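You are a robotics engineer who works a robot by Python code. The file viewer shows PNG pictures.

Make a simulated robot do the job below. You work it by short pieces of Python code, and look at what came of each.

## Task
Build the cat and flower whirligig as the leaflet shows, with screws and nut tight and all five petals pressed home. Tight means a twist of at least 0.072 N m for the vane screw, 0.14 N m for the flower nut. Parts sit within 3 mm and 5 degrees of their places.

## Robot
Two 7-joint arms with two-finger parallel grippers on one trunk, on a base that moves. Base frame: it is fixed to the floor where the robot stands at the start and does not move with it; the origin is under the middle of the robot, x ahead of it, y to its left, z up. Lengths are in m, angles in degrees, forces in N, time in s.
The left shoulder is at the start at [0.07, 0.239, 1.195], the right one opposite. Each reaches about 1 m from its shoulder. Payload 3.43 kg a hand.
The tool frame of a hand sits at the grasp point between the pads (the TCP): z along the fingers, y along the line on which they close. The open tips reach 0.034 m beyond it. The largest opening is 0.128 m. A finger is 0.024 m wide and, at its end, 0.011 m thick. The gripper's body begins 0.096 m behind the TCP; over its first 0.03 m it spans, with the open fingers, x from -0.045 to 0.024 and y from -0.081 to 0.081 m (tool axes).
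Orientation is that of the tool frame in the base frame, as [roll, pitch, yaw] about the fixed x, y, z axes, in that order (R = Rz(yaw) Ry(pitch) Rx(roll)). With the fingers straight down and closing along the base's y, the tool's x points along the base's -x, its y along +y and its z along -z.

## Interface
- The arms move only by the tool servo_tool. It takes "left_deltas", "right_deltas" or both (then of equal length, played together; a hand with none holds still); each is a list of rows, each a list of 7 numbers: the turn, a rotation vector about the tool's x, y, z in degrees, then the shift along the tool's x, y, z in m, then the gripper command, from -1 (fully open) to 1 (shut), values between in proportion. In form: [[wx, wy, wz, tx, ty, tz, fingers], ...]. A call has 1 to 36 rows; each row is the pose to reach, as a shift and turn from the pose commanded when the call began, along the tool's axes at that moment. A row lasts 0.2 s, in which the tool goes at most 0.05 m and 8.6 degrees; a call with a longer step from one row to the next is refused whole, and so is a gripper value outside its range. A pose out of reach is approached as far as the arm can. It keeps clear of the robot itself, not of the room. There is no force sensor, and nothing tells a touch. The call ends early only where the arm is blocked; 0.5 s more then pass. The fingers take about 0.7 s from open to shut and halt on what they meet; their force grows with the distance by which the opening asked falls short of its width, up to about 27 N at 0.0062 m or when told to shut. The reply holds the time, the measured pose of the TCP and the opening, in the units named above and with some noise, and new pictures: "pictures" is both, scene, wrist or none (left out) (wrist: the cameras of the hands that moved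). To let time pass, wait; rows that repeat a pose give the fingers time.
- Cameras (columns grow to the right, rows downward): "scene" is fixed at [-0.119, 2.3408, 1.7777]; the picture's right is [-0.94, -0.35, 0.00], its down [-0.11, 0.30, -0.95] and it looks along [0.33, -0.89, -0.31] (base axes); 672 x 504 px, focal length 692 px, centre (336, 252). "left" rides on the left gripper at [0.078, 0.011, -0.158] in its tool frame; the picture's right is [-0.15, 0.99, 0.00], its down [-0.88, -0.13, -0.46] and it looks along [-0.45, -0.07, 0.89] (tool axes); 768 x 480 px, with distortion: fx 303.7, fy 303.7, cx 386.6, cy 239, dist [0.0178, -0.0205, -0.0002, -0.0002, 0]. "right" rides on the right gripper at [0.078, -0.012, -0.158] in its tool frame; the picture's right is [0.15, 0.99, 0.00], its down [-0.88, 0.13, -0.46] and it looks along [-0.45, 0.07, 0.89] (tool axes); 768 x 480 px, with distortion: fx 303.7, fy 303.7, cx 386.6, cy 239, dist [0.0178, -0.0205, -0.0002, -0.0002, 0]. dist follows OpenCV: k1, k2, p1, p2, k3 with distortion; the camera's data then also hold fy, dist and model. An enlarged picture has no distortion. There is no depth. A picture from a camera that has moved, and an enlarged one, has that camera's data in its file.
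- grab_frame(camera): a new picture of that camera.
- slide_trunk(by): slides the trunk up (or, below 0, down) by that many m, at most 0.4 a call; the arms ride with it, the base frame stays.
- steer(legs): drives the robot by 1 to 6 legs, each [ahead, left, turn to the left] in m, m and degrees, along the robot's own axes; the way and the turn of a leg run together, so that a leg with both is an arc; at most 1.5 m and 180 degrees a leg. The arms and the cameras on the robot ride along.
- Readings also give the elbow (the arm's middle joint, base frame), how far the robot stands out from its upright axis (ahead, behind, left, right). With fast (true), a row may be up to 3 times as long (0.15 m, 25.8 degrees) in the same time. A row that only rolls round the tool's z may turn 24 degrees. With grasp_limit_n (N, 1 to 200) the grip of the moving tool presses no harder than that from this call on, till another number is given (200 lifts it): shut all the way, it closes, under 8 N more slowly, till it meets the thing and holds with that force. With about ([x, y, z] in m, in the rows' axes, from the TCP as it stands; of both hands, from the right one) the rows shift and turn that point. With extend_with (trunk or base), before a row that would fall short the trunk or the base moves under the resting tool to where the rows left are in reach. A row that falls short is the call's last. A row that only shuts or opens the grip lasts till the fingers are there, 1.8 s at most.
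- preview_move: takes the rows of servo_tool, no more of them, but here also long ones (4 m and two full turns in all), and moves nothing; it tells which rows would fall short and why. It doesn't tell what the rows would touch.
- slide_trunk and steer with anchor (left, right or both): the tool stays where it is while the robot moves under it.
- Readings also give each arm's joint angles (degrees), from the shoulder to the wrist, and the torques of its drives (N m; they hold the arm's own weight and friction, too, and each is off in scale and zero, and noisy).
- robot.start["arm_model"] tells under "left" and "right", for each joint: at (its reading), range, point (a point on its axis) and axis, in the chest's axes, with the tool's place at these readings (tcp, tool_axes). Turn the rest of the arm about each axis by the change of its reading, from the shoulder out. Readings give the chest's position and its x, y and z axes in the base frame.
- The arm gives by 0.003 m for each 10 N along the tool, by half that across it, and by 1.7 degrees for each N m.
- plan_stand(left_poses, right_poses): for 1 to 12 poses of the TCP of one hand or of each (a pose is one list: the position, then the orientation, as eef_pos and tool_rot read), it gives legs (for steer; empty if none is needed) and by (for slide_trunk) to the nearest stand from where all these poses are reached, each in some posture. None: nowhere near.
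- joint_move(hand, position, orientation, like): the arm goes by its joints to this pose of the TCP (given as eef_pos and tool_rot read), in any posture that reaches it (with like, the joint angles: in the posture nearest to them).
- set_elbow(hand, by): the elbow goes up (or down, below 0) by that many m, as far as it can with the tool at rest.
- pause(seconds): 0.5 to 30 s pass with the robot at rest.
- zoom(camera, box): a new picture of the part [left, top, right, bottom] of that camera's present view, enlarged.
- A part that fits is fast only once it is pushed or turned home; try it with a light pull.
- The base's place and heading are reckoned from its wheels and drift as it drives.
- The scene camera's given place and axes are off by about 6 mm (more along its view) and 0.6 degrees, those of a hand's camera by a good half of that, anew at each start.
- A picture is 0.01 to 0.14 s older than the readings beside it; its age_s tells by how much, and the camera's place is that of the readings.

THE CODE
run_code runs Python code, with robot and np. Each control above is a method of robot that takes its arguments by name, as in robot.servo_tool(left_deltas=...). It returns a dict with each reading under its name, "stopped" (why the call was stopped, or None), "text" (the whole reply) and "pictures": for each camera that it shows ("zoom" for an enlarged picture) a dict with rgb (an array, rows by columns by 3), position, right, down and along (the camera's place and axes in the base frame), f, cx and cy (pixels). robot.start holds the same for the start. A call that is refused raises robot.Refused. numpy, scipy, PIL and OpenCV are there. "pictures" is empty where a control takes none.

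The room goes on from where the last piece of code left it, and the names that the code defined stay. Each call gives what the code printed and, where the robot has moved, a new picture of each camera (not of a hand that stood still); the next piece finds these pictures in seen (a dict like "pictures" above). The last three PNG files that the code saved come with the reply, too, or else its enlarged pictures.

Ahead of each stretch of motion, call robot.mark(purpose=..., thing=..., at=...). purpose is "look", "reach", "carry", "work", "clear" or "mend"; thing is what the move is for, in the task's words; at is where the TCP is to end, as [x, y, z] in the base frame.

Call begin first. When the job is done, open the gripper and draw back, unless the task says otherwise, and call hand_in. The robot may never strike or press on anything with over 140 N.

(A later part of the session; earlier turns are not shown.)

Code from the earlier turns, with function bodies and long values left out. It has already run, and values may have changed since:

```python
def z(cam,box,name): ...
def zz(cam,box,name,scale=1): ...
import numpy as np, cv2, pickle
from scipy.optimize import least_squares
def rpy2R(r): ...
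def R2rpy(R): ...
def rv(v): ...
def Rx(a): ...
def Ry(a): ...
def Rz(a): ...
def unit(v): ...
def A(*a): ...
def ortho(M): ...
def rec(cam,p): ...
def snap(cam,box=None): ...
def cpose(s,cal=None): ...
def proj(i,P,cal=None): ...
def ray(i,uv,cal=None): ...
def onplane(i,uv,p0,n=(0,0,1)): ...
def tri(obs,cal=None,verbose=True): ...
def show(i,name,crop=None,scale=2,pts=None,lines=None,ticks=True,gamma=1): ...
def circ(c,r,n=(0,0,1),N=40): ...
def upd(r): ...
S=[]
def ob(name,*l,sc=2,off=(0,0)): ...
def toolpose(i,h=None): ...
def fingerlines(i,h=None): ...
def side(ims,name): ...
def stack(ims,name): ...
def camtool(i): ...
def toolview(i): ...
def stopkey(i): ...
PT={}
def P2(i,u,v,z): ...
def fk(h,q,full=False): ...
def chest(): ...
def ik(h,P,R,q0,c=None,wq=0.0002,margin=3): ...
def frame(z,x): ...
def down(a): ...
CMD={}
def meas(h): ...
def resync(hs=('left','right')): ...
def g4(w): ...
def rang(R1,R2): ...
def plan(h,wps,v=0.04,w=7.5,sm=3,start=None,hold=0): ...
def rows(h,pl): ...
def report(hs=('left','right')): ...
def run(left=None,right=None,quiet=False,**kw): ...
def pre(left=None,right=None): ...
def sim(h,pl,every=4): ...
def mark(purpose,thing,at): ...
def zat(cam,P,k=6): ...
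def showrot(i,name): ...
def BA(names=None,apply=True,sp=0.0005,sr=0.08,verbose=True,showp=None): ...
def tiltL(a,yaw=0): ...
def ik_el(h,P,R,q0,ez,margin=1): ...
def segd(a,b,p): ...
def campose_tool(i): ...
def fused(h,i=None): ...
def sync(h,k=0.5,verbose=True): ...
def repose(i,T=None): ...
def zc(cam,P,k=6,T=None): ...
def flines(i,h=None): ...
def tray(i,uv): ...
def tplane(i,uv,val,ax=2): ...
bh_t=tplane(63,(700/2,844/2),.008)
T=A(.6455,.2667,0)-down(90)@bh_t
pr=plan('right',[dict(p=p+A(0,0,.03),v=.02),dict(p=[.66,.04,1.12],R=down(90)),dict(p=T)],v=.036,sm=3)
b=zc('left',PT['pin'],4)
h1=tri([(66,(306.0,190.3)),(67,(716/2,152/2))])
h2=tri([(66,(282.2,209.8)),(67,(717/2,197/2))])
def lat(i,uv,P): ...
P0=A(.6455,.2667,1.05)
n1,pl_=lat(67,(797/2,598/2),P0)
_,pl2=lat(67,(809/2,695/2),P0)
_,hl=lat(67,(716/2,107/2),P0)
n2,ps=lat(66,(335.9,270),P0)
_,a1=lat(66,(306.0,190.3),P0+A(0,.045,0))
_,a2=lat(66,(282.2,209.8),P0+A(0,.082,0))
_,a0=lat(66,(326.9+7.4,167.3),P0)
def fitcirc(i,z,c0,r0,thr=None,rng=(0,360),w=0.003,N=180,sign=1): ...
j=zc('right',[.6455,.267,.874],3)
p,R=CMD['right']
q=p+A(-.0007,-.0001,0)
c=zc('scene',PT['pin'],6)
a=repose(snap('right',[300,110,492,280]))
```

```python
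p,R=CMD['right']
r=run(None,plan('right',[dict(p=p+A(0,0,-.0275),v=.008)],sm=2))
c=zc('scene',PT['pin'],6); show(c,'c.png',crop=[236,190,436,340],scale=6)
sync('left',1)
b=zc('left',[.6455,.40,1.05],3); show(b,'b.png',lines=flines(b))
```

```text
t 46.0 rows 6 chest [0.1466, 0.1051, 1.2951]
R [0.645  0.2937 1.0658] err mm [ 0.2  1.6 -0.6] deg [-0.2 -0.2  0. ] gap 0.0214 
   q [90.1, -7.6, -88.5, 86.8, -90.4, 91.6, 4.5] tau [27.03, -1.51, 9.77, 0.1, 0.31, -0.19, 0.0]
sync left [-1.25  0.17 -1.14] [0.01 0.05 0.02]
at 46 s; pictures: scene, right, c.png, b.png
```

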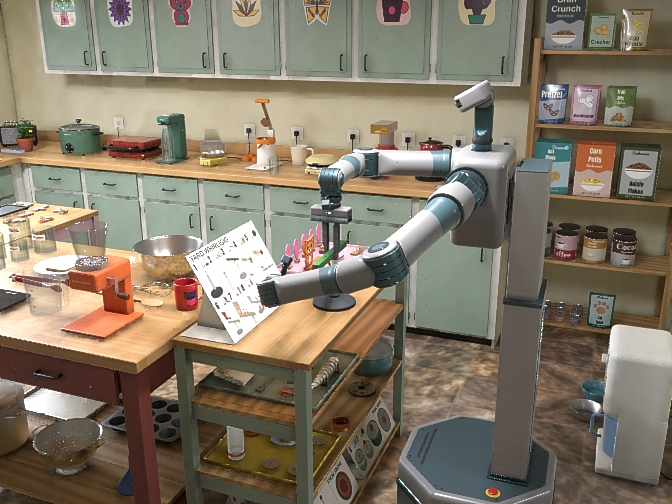

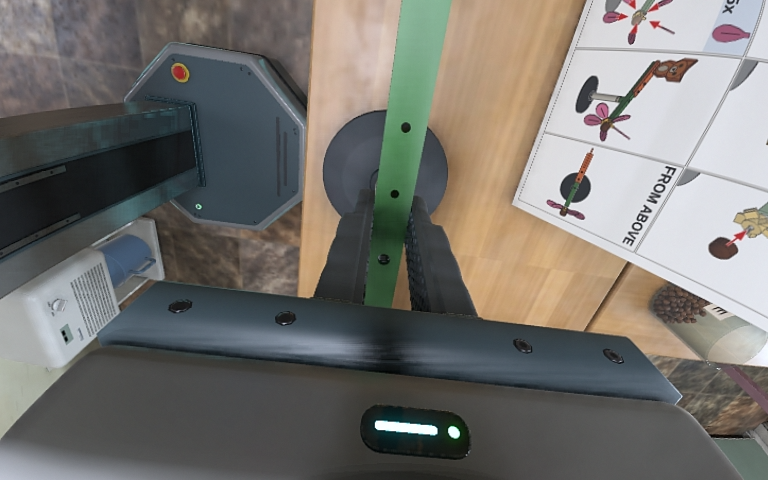

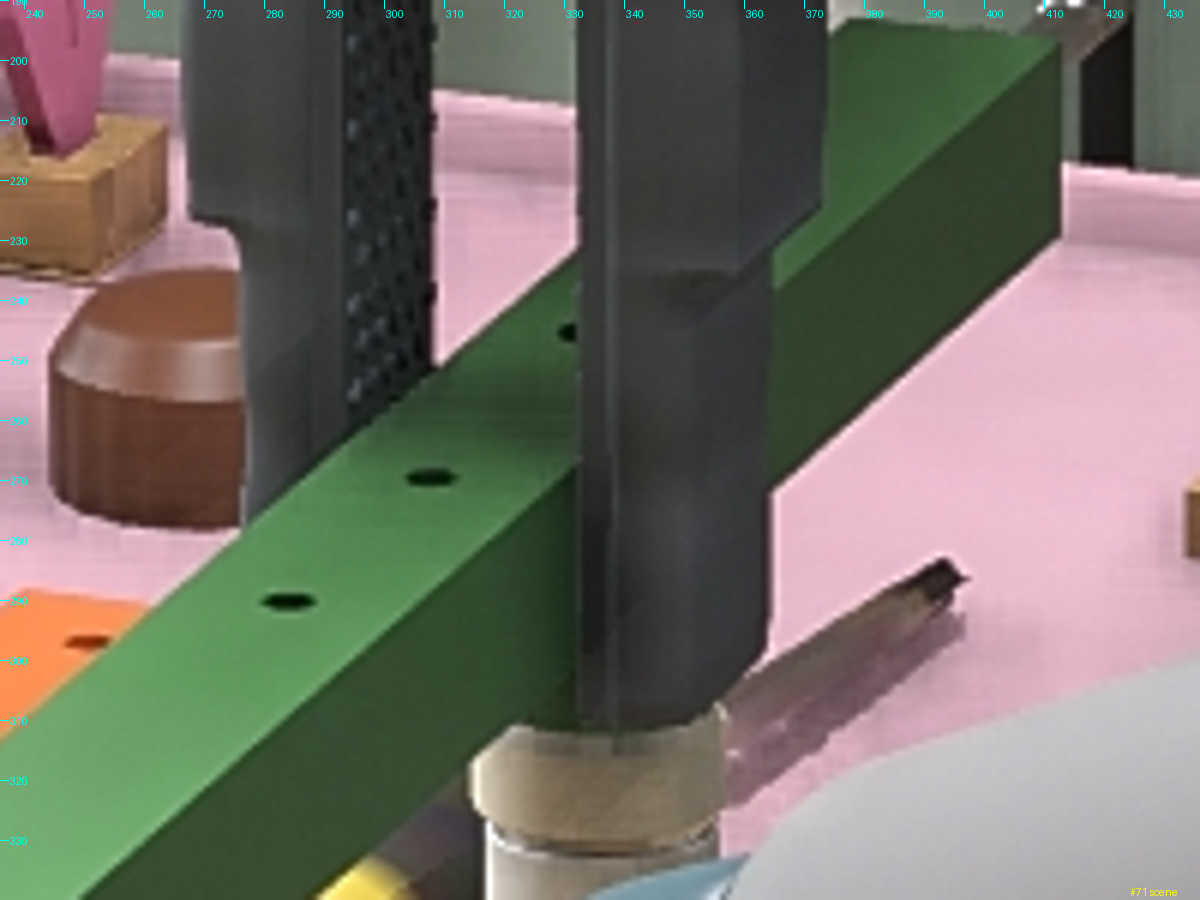

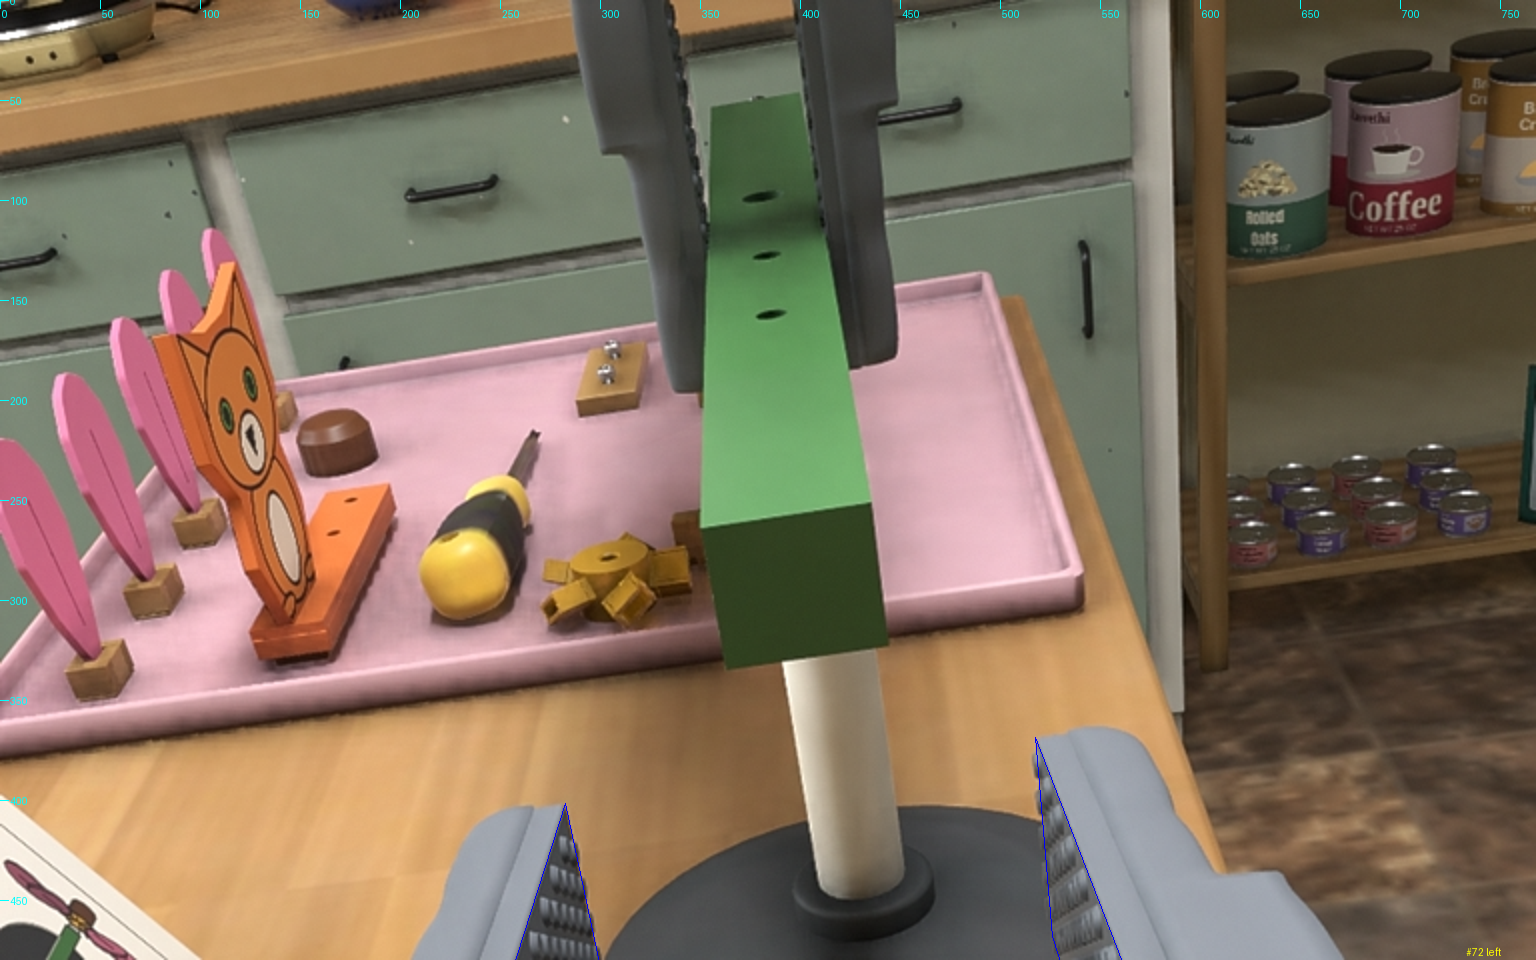

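```python
def fitpose(obs,p0,R0,sp=(.01,.01,.01),sr=(3,3,3),verbose=True):
    def f(x):
        R=rv(x[3:])@R0; p=p0+x[:3]
        return np.r_[np.concatenate([(proj(i,p+R@np.array(m,float))-np.array(uv))/1.0 for i,uv,m in obs]),x[:3]/np.array(sp),x[3:]/np.array(sr)]
    s=least_squares(f,np.zeros(6),x_scale=[1e-3]*3+[.1]*3); sd=np.sqrt(np.diag(np.linalg.inv(s.jac.T@s.jac)))
    if verbose: print('p',p0+s.x[:3],'rot',np.round(s.x[3:],2),'sd',np.round(sd[:3]*1e3,2),np.round(sd[3:],2),'res',np.round(s.fun[:-6],1))
    return p0+s.x[:3],rv(s.x[3:])@R0
def O(i,l,sc=2,off=(0,0)): return [(i,(u/sc+off[0],v/sc+off[1]),m) for u,v,m in l]
obs=O(72,[(700,528,(.011,.17,0)),(871,503,(-.011,.17,0)),(726,669,(.011,.17,-.02)),(889,644,(-.011,.17,-.02)),(759,197,(0,0,0)),(766,256,(0,.045,0)),(771,314,(0,.082,0)),(711,107,(.011,-.1,0))])
pb,Rb=fitpose(obs,A(.6452,.2667,1.0585),np.eye(3),sp=(.003,.001,.003),sr=(.5,.5,1))
print('tail',pb+Rb@A(0,.17,0))
tl=pb+Rb@A(0,.17,0); yaw=np.degrees(np.arctan2(-Rb[0,1],Rb[1,1]))
TL=A(tl[0],tl[1]+.005,tl[2]-.0112-.0121); RL=tiltL(83,yaw)
pl=plan('left',[dict(p=TL+A(0,.045,0),R=RL),dict(p=TL,g=g4(.034),v=.02)],v=.025,sm=2)
sim('left',pl,2); pre(pl)
```

```text
p [0.6448 0.2663 1.0585] rot [-0.23 -0.07  0.38] sd [0.21 0.86 0.28] [0.1  0.36 0.08] res [-0.1 -0.1 -0.  -1.   0.   0.5 -0.   0.8  1.2 -0.1 -0.1 -0.2 -0.4  0.2 -0.6  0.1]
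tail [0.6437 0.4363 1.0578]
0 [0.645 0.515 1.041] [ 44.  73. -63.  80. 163. -81.  72.] 0.000 0.0 [0.33 0.75 1.2 ]
2 [0.644 0.48  1.035] [ 39.  72. -59.  85. 163. -77.  72.] 0.000 0.0 [0.33 0.74 1.18]
4 [0.644 0.446 1.034] [ 39.  71. -59.  89. 163. -72.  73.] 0.000 0.0 [0.33 0.74 1.18]
5 [0.644 0.441 1.034] [ 39.  71. -59.  90. 163. -71.  74.] 0.000 0.0 [0.33 0.74 1.17]
6 rows: every row is in reach
at 46 s; pictures: scene
```

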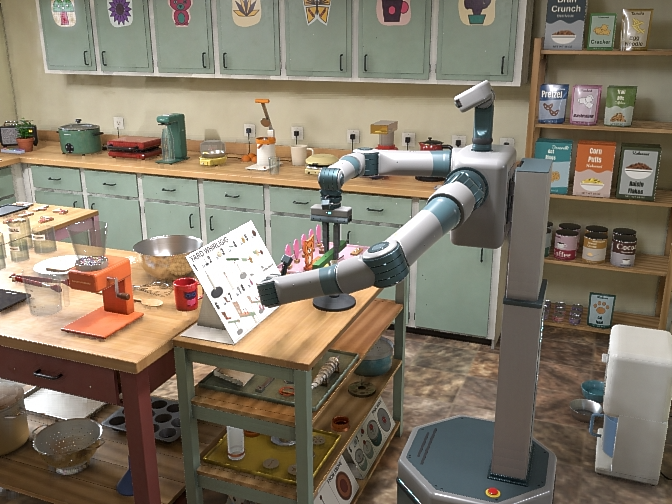

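```python
mark('reach','beam',TL)
r=run(pl)
sync('left',0)
b=zc('left',[.6455,.38,1.05],2.6); show(b,'b.png',lines=flines(b)+[[pb+Rb@A(*m) for m in[(.011,-.1,0),(.011,.17,0),(-.011,.17,0),(-.011,-.1,0)]]])
```

```text
t 48.1 rows 6 chest [0.1465, 0.105, 1.2906]
L [0.6435 0.4407 1.0332] err mm [-0.2 -0.6 -1.3] deg [-0.02  0.43  0.25] gap 0.0343 
   q [33.1, 70.5, -50.7, 91.4, 160.1, -71.5, 76.8] tau [13.41, 14.74, 7.14, 2.92, 1.03, -0.2, 0.28]
sync left [ 0.07 -0.99 -1.07] [-0.02  0.41  0.16]
at 48 s; pictures: scene, left, b.png
```

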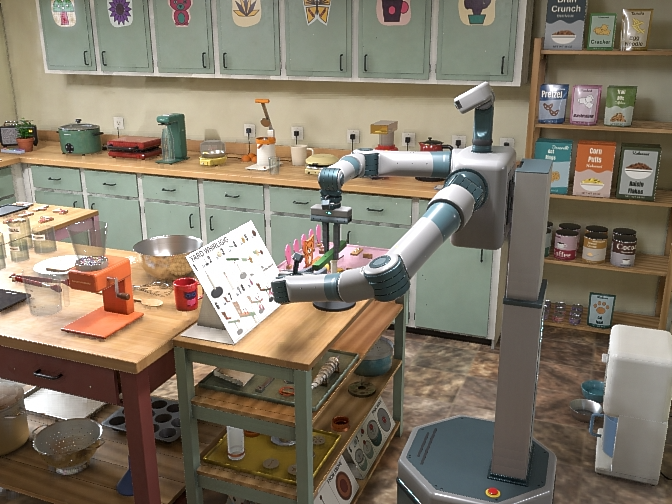

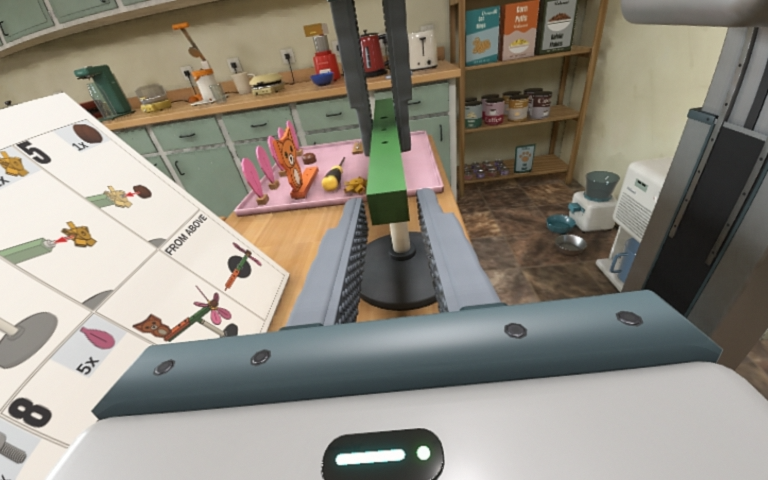

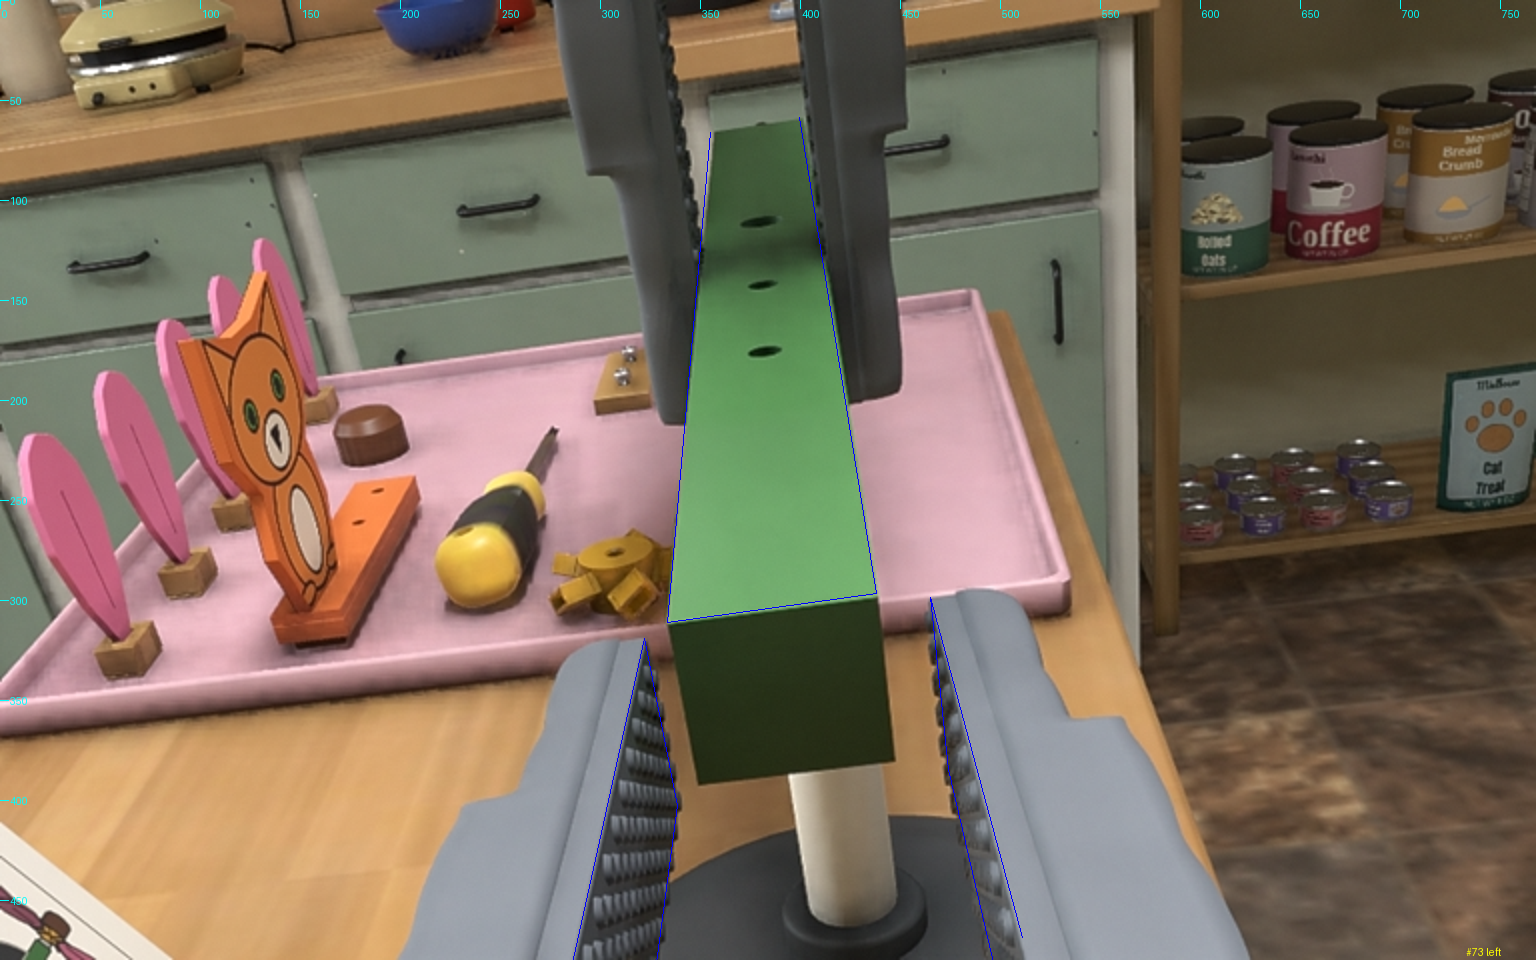

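```python
mark('work','beam',TL)
r=run([(CMD['left'][0],CMD['left'][1],1.0)]*3)
p,R=CMD['right']
mark('clear','beam',p+A(0,0,.05))
run(None,plan('right',[dict(g=g4(.036),n=1.5),dict(p=p+A(0,-.01,.055),g=g4(.05),v=.03)],sm=1.5),quiet=True)
mark('reach','hub',[.7274,.0007,.902])
pr=plan('right',[dict(p=[.69,.10,1.125],R=down(150),g=g4(.066)),dict(p=[.7274,.0007,.965],R=down(198))],v=.04,w=8,sm=3)
r=run(None,pr)
sync('right',.8)
a=zc('right',PT['hub'],4.5); show(a,'a.png',pts=[PT['hub']],lines=flines(a))
b=zc('left',[.6455,.38,1.05],2.6); show(b,'b.png',lines=flines(b)+[[pb+Rb@A(*m) for m in[(.011,-.1,0),(.011,.17,0),(-.011,.17,0),(-.011,-.1,0)]]])
```

```text
t 49.1 rows 3 chest [0.1465, 0.1049, 1.2906]
L [0.6435 0.4404 1.0329] err mm [-0.2 -0.9 -1.6] deg [-0.02  0.51  0.15] gap 0.0212 
   q [33.0, 70.5, -50.7, 91.5, 160.2, -71.4, 76.8] tau [11.25, 16.02, 7.9, 3.28, 1.11, -0.25, 0.22]
t 54.9 rows 17 chest [0.146, 0.1022, 1.2908]
R [0.7257 0.0019 0.9638] err mm [-1.7  1.2 -1.2] deg [ 0.13  0.25 -0.  ] gap 0.0654 
   q [80.0, 28.7, -89.7, 102.5, -99.4, 87.3, -124.0] tau [26.93, -0.13, 8.89, 0.84, 0.26, 0.47, 0.03]
sync right [-1.67  0.9  -0.7 ] [0.11 0.27 0.02]
at 55 s; pictures: scene, right, left, a.png, b.png
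```

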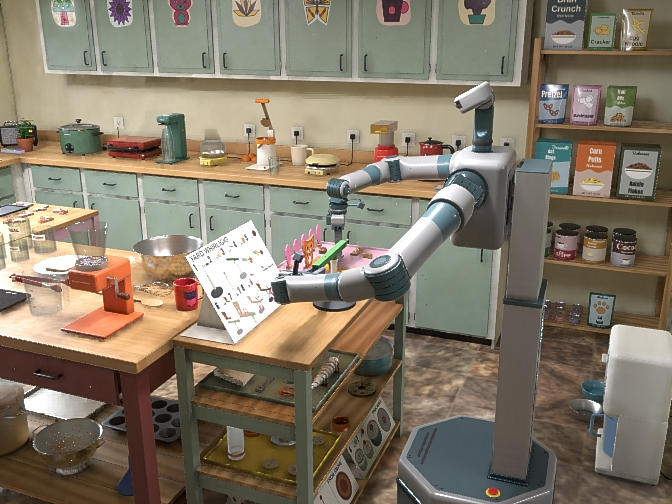

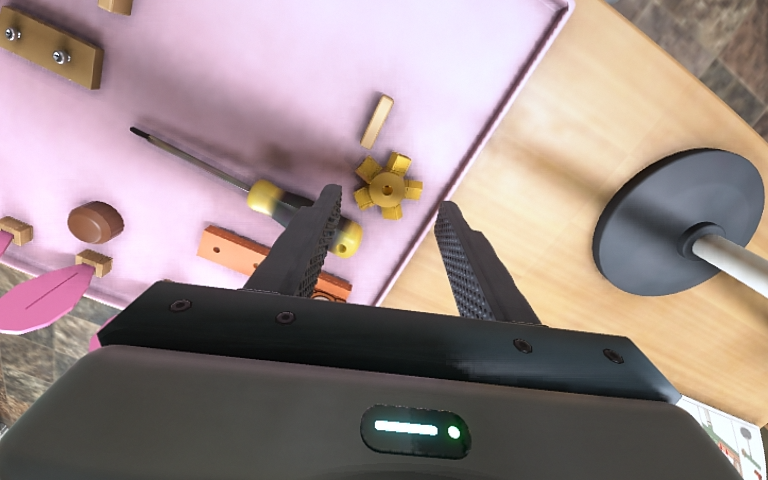

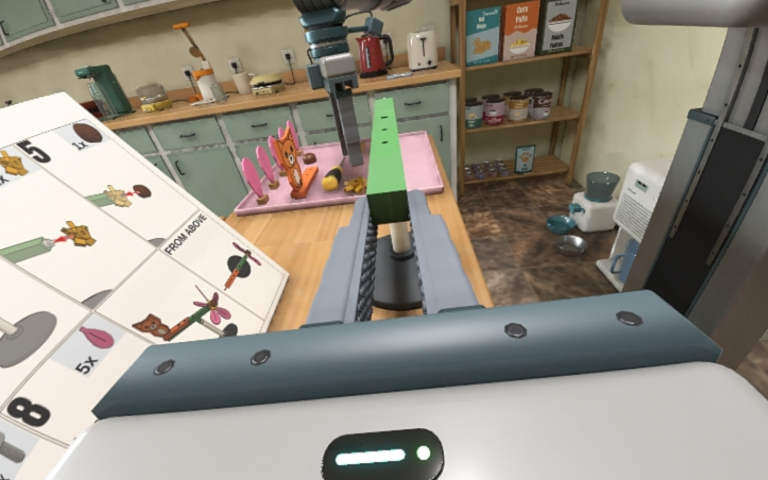

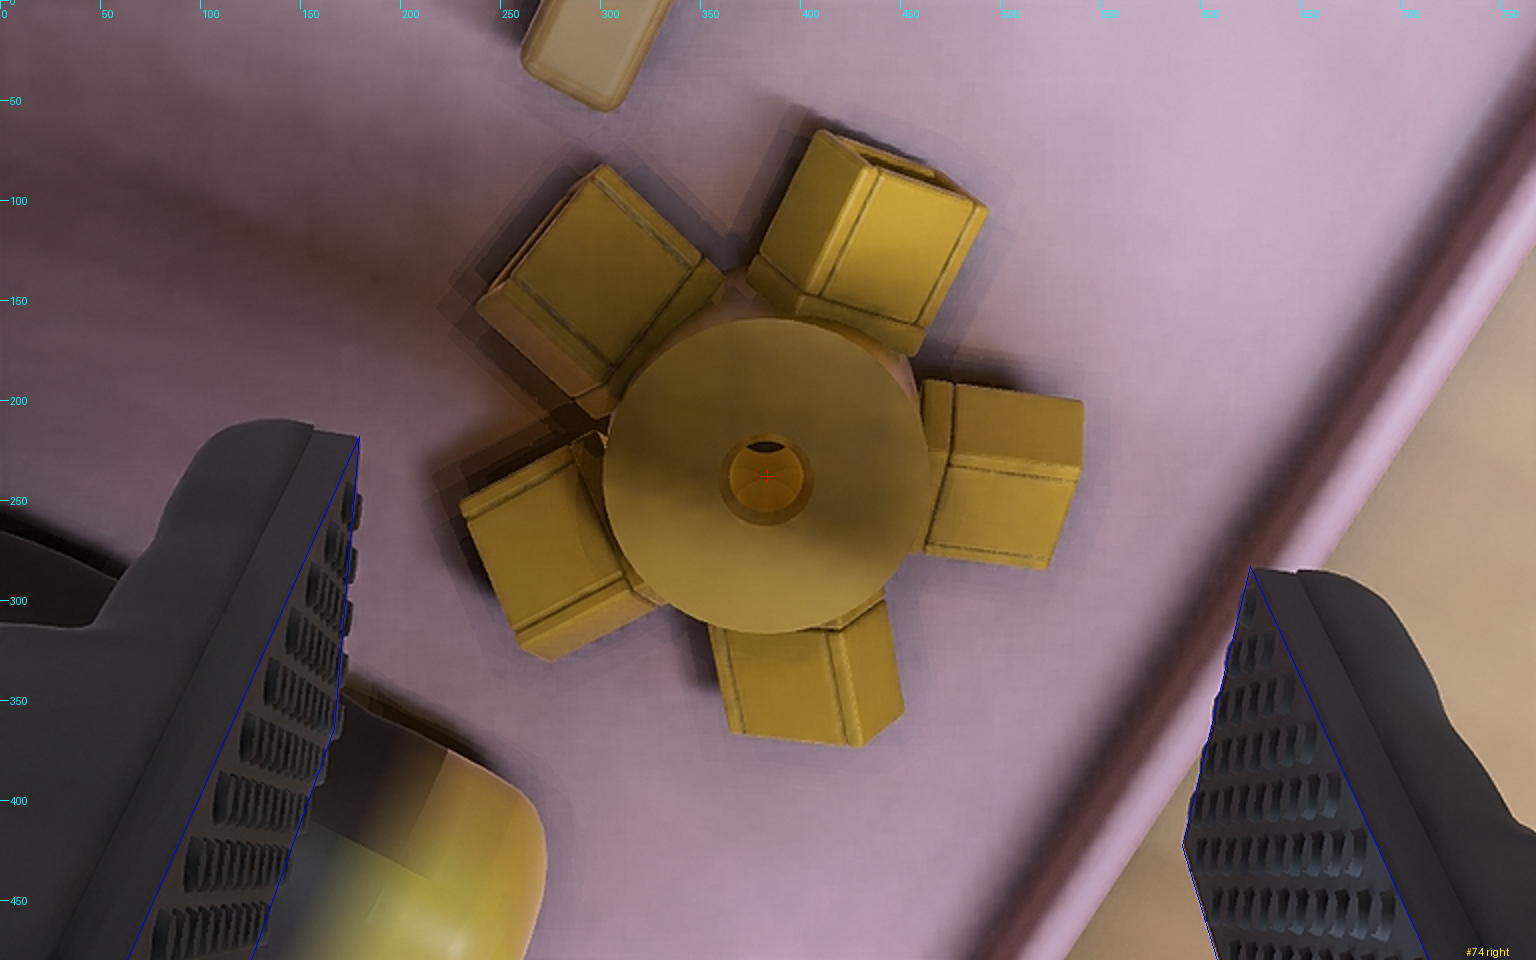

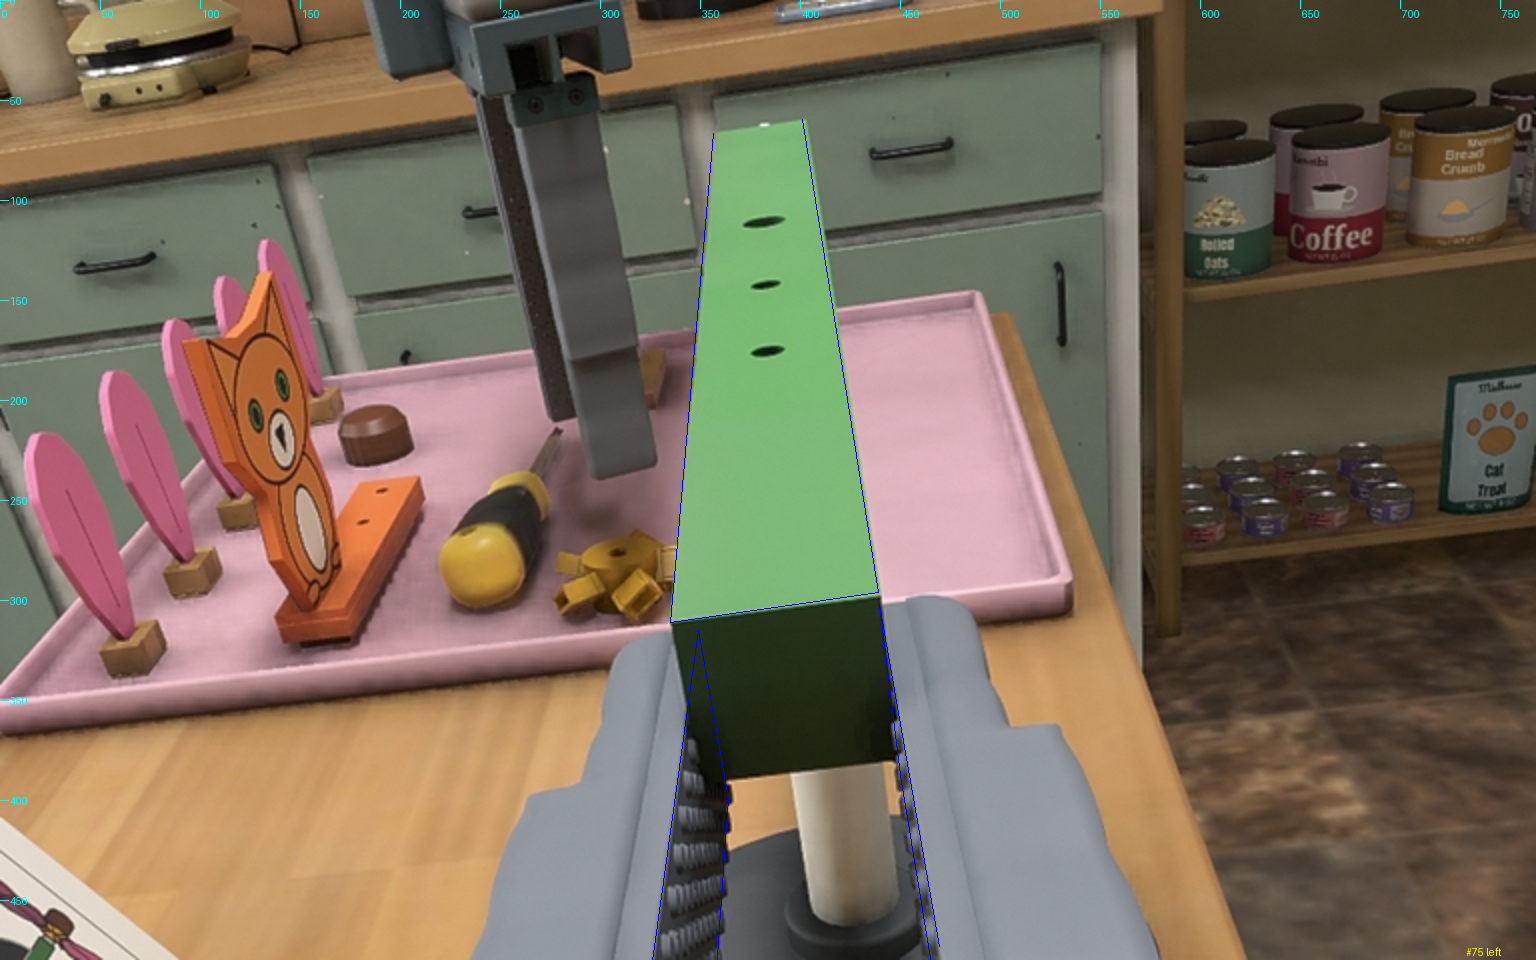

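```python
def sock(k,a,b,th,ph,R1,W,Tk,zc_):
    t=np.radians(th+72*k); er=A(np.cos(t),np.sin(t),0); et=A(-np.sin(t),np.cos(t),0); ez=A(0,0,1); f=np.radians(ph)
    u=np.cos(f)*et+np.sin(f)*ez; n=-np.sin(f)*et+np.cos(f)*ez
    return R1*er+a*W/2*u+b*Tk/2*n+zc_*ez
ho=[(74,0,1,-1,1083,402),(74,0,1,1,1081,473),(74,0,-1,1,1047,569),(74,1,1,-1,820,128),(74,1,1,1,872,167),(74,1,-1,1,988,208),(74,2,1,-1,476,302),(74,2,1,1,507,278),(74,2,-1,1,604,164),(74,3,1,-1,549,661),(74,3,1,1,519,646),(74,3,-1,1,459,503),(74,4,1,-1,905,711),(74,4,1,1,860,746),(74,4,-1,1,731,734),
(37,0,1,-1,587,78),(37,0,1,1,703,57),(37,0,-1,1,838,29),(37,4,1,-1,1080,175),(37,4,1,1,1150,243),(37,4,-1,1,1116,425),(37,3,1,-1,1020,716),(37,3,1,1,1010,778),(37,3,-1,1,801,887),(37,2,-1,1,346,828),(37,2,1,1,520,921),(37,2,1,-1,545,940)]
C={74:onplane(74,(767/2,479/2),.8857),37:onplane(37,(754/2,521/2),.8857)}
def f(x): return np.concatenate([proj(i,C[i]+sock(k,a,b,*x))-A(u,v)/2 for i,k,a,b,u,v in ho])
s=least_squares(f,[108,40,.028,.016,.008,-.01],x_scale=[1,1,.001,.001,.001,.001]); print(s.x,np.round(s.fun,1)); HUB=s.x
print(C[74],'cyl r',np.linalg.norm(onplane(74,(604/2,479/2),.8857)-onplane(74,(931/2,479/2),.8857))/2,'cham',np.linalg.norm(onplane(74,(720/2,479/2),.8857)-onplane(74,(815/2,479/2),.8857)),'bore',np.linalg.norm(onplane(74,(729/2,476/2),.885)-onplane(74,(805/2,476/2),.885)))
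Rr=Rz(-HUB[0])
for k in range(5): print(k,[np.round(1000*Rr@sock(k,a,b,*HUB),1) for a,b in((1,1),(1,-1),(-1,1),(-1,-1))])
v_nut2=repose(snap('right',[30,180,158,260])); v_scr=repose(snap('right',[0,10,128,90]))
show(v_nut2,'a.png'); show(v_scr,'b.png')
```

```text
[108.6435  35.2332   0.0288   0.0153   0.0084  -0.0101] [ 0.7 -0.4  0.6  0.   0.5 -0.5  0.4 -0.3 -0.2  0.2  1.2 -0.   0.2  1.2 -1.   3.7  0.4 -1.1 -0.2 -1.3 -0.4 -1.3  0.2 -0.6 -0.6  0.4 -1.1  0.6  0.1
 -1.1 -0.1  0.2  0.8  0.4 -0.5 -0.2  0.1 -0.4  0.9  0.5  0.7 -2.2 -1.5  0.  -1.3  0.6 -1.3 -0.2  0.   0.4  3.1  2.5 -1.1 -1.1]
[0.7276 0.0008 0.8857] cyl r 0.014935288539739591 cham 0.008677996387239184 bore 0.006959019885260933
0 [array([28.8,  3.9, -2.3]), array([28.8,  8.7, -9.1]), array([ 28.8,  -8.7, -11.1]), array([ 28.8,  -3.9, -17.9])]
1 [array([ 5.2, 28.6, -2.3]), array([ 0.6, 30.1, -9.1]), array([ 17.1,  24.7, -11.1]), array([ 12.6,  26.2, -17.9])]
2 [array([-25.6,  13.8,  -2.3]), array([-28.4,   9.9,  -9.1]), array([-18.2,  23.9, -11.1]), array([-21. ,  20. , -17.9])]
3 [array([-21. , -20. ,  -2.3]), array([-18.2, -23.9,  -9.1]), array([-28.4,  -9.9, -11.1]), array([-25.6, -13.8, -17.9])]
4 [array([ 12.6, -26.2,  -2.3]), array([ 17.1, -24.7,  -9.1]), array([  0.6, -30.1, -11.1]), array([  5.2, -28.6, -17.9])]
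at 55 s; pictures: a.png, b.png
```

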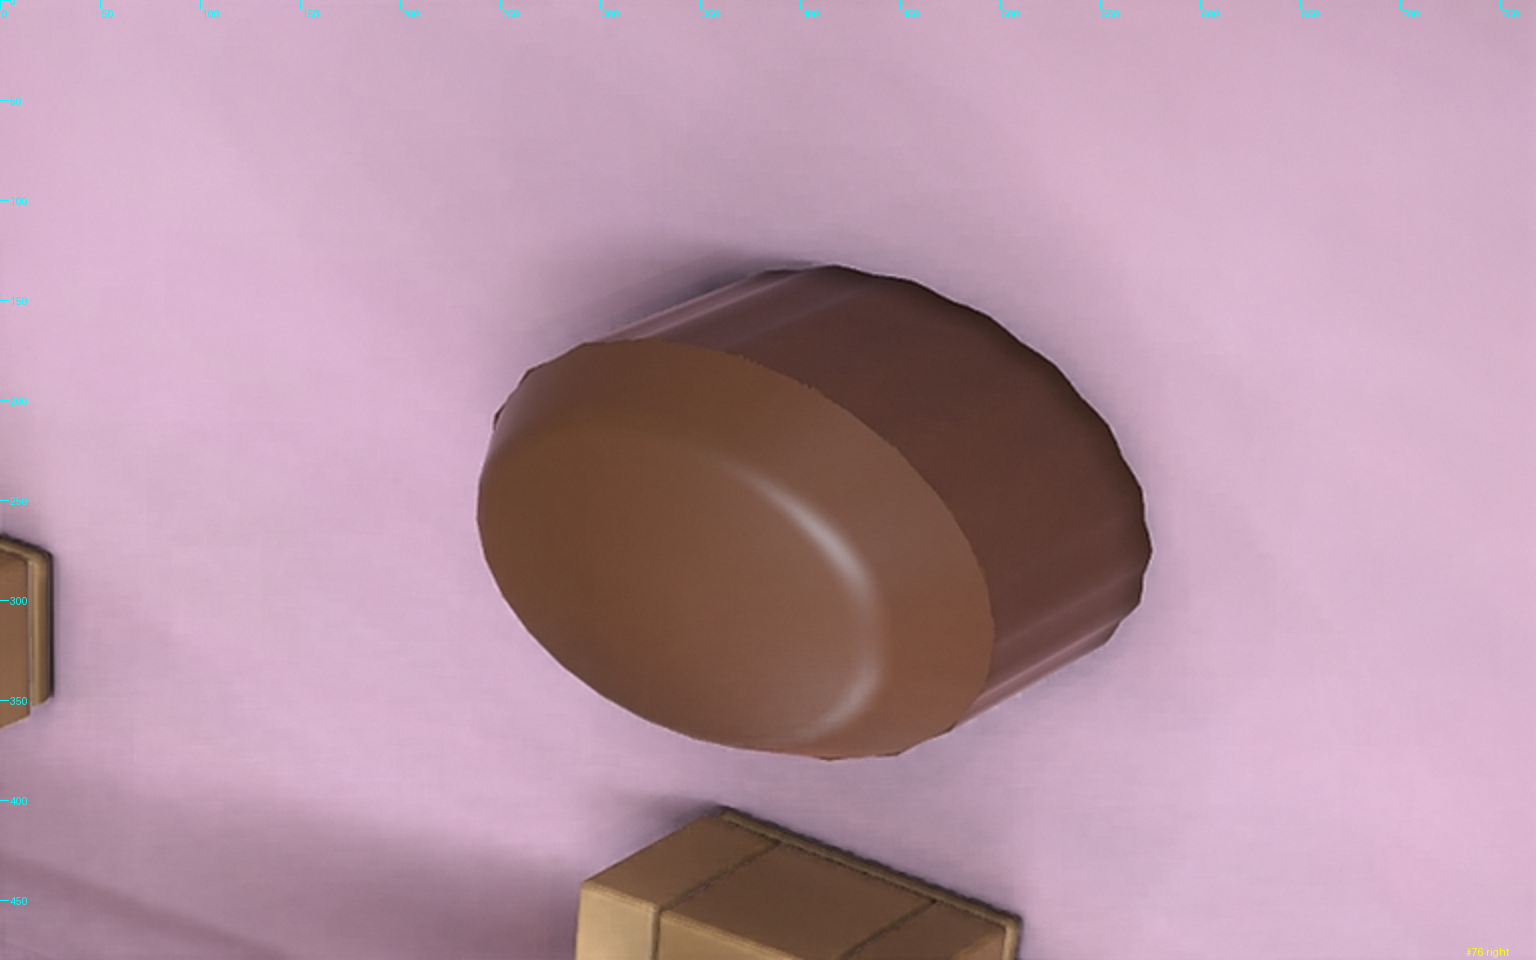

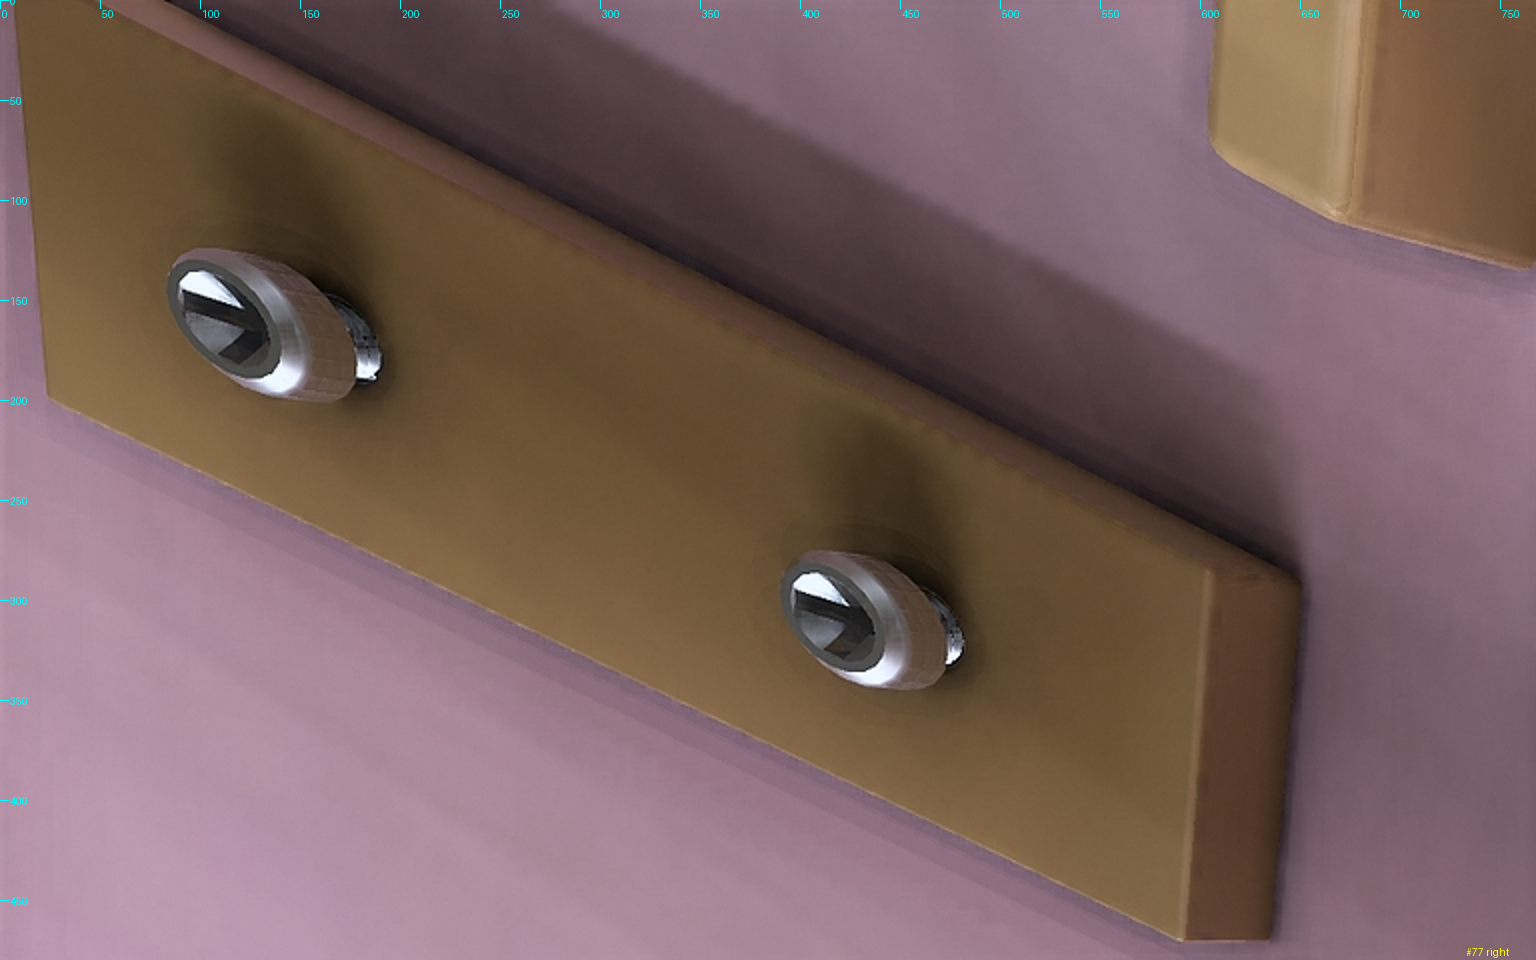

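```python
T=A(.7275,.0010,.9018); Rh=down(198.64)
pr=plan('right',[dict(p=T+A(0,0,.025),R=Rh,v=.02),dict(p=T,v=.012)],sm=2); pr+=[(T,Rh,1.0)]*4
r=run(None,pr,grasp_limit_n=20)
a=zc('right',PT['hub'],4.5)
mark('carry','hub',[.645,.126,1.048])
r=run(None,plan('right',[dict(p=T+A(0,0,.025),v=.01)],sm=1.5))
b=zc('right',PT['hub']+A(0,0,.025),4.5)
show(a,'a.png',lines=flines(a)); show(b,'b.png',lines=flines(b))
```

```text
t 57.8 rows 10 chest [0.146, 0.1023, 1.2908]
R [0.7291 0.0004 0.9021] err mm [ 1.6 -0.6  0.3] deg [-0.28 -0.1  -0.04] gap 0.057 
   q [75.4, 27.7, -92.4, 99.1, -104.7, 83.1, -125.9] tau [28.51, -0.35, 8.17, 1.87, 0.13, 0.45, 0.03]
t 59.1 rows 4 chest [0.146, 0.1022, 1.2908]
R [0.7294 0.0015 0.9271] err mm [1.9 0.5 0.3] deg [-0.25 -0.19 -0.04] gap 0.057 
   q [77.2, 28.1, -91.4, 100.5, -102.9, 84.9, -125.4] tau [28.17, 1.39, 8.42, 1.2, 0.1, 0.49, -0.03]
at 59 s; pictures: scene, right, a.png, b.png
```

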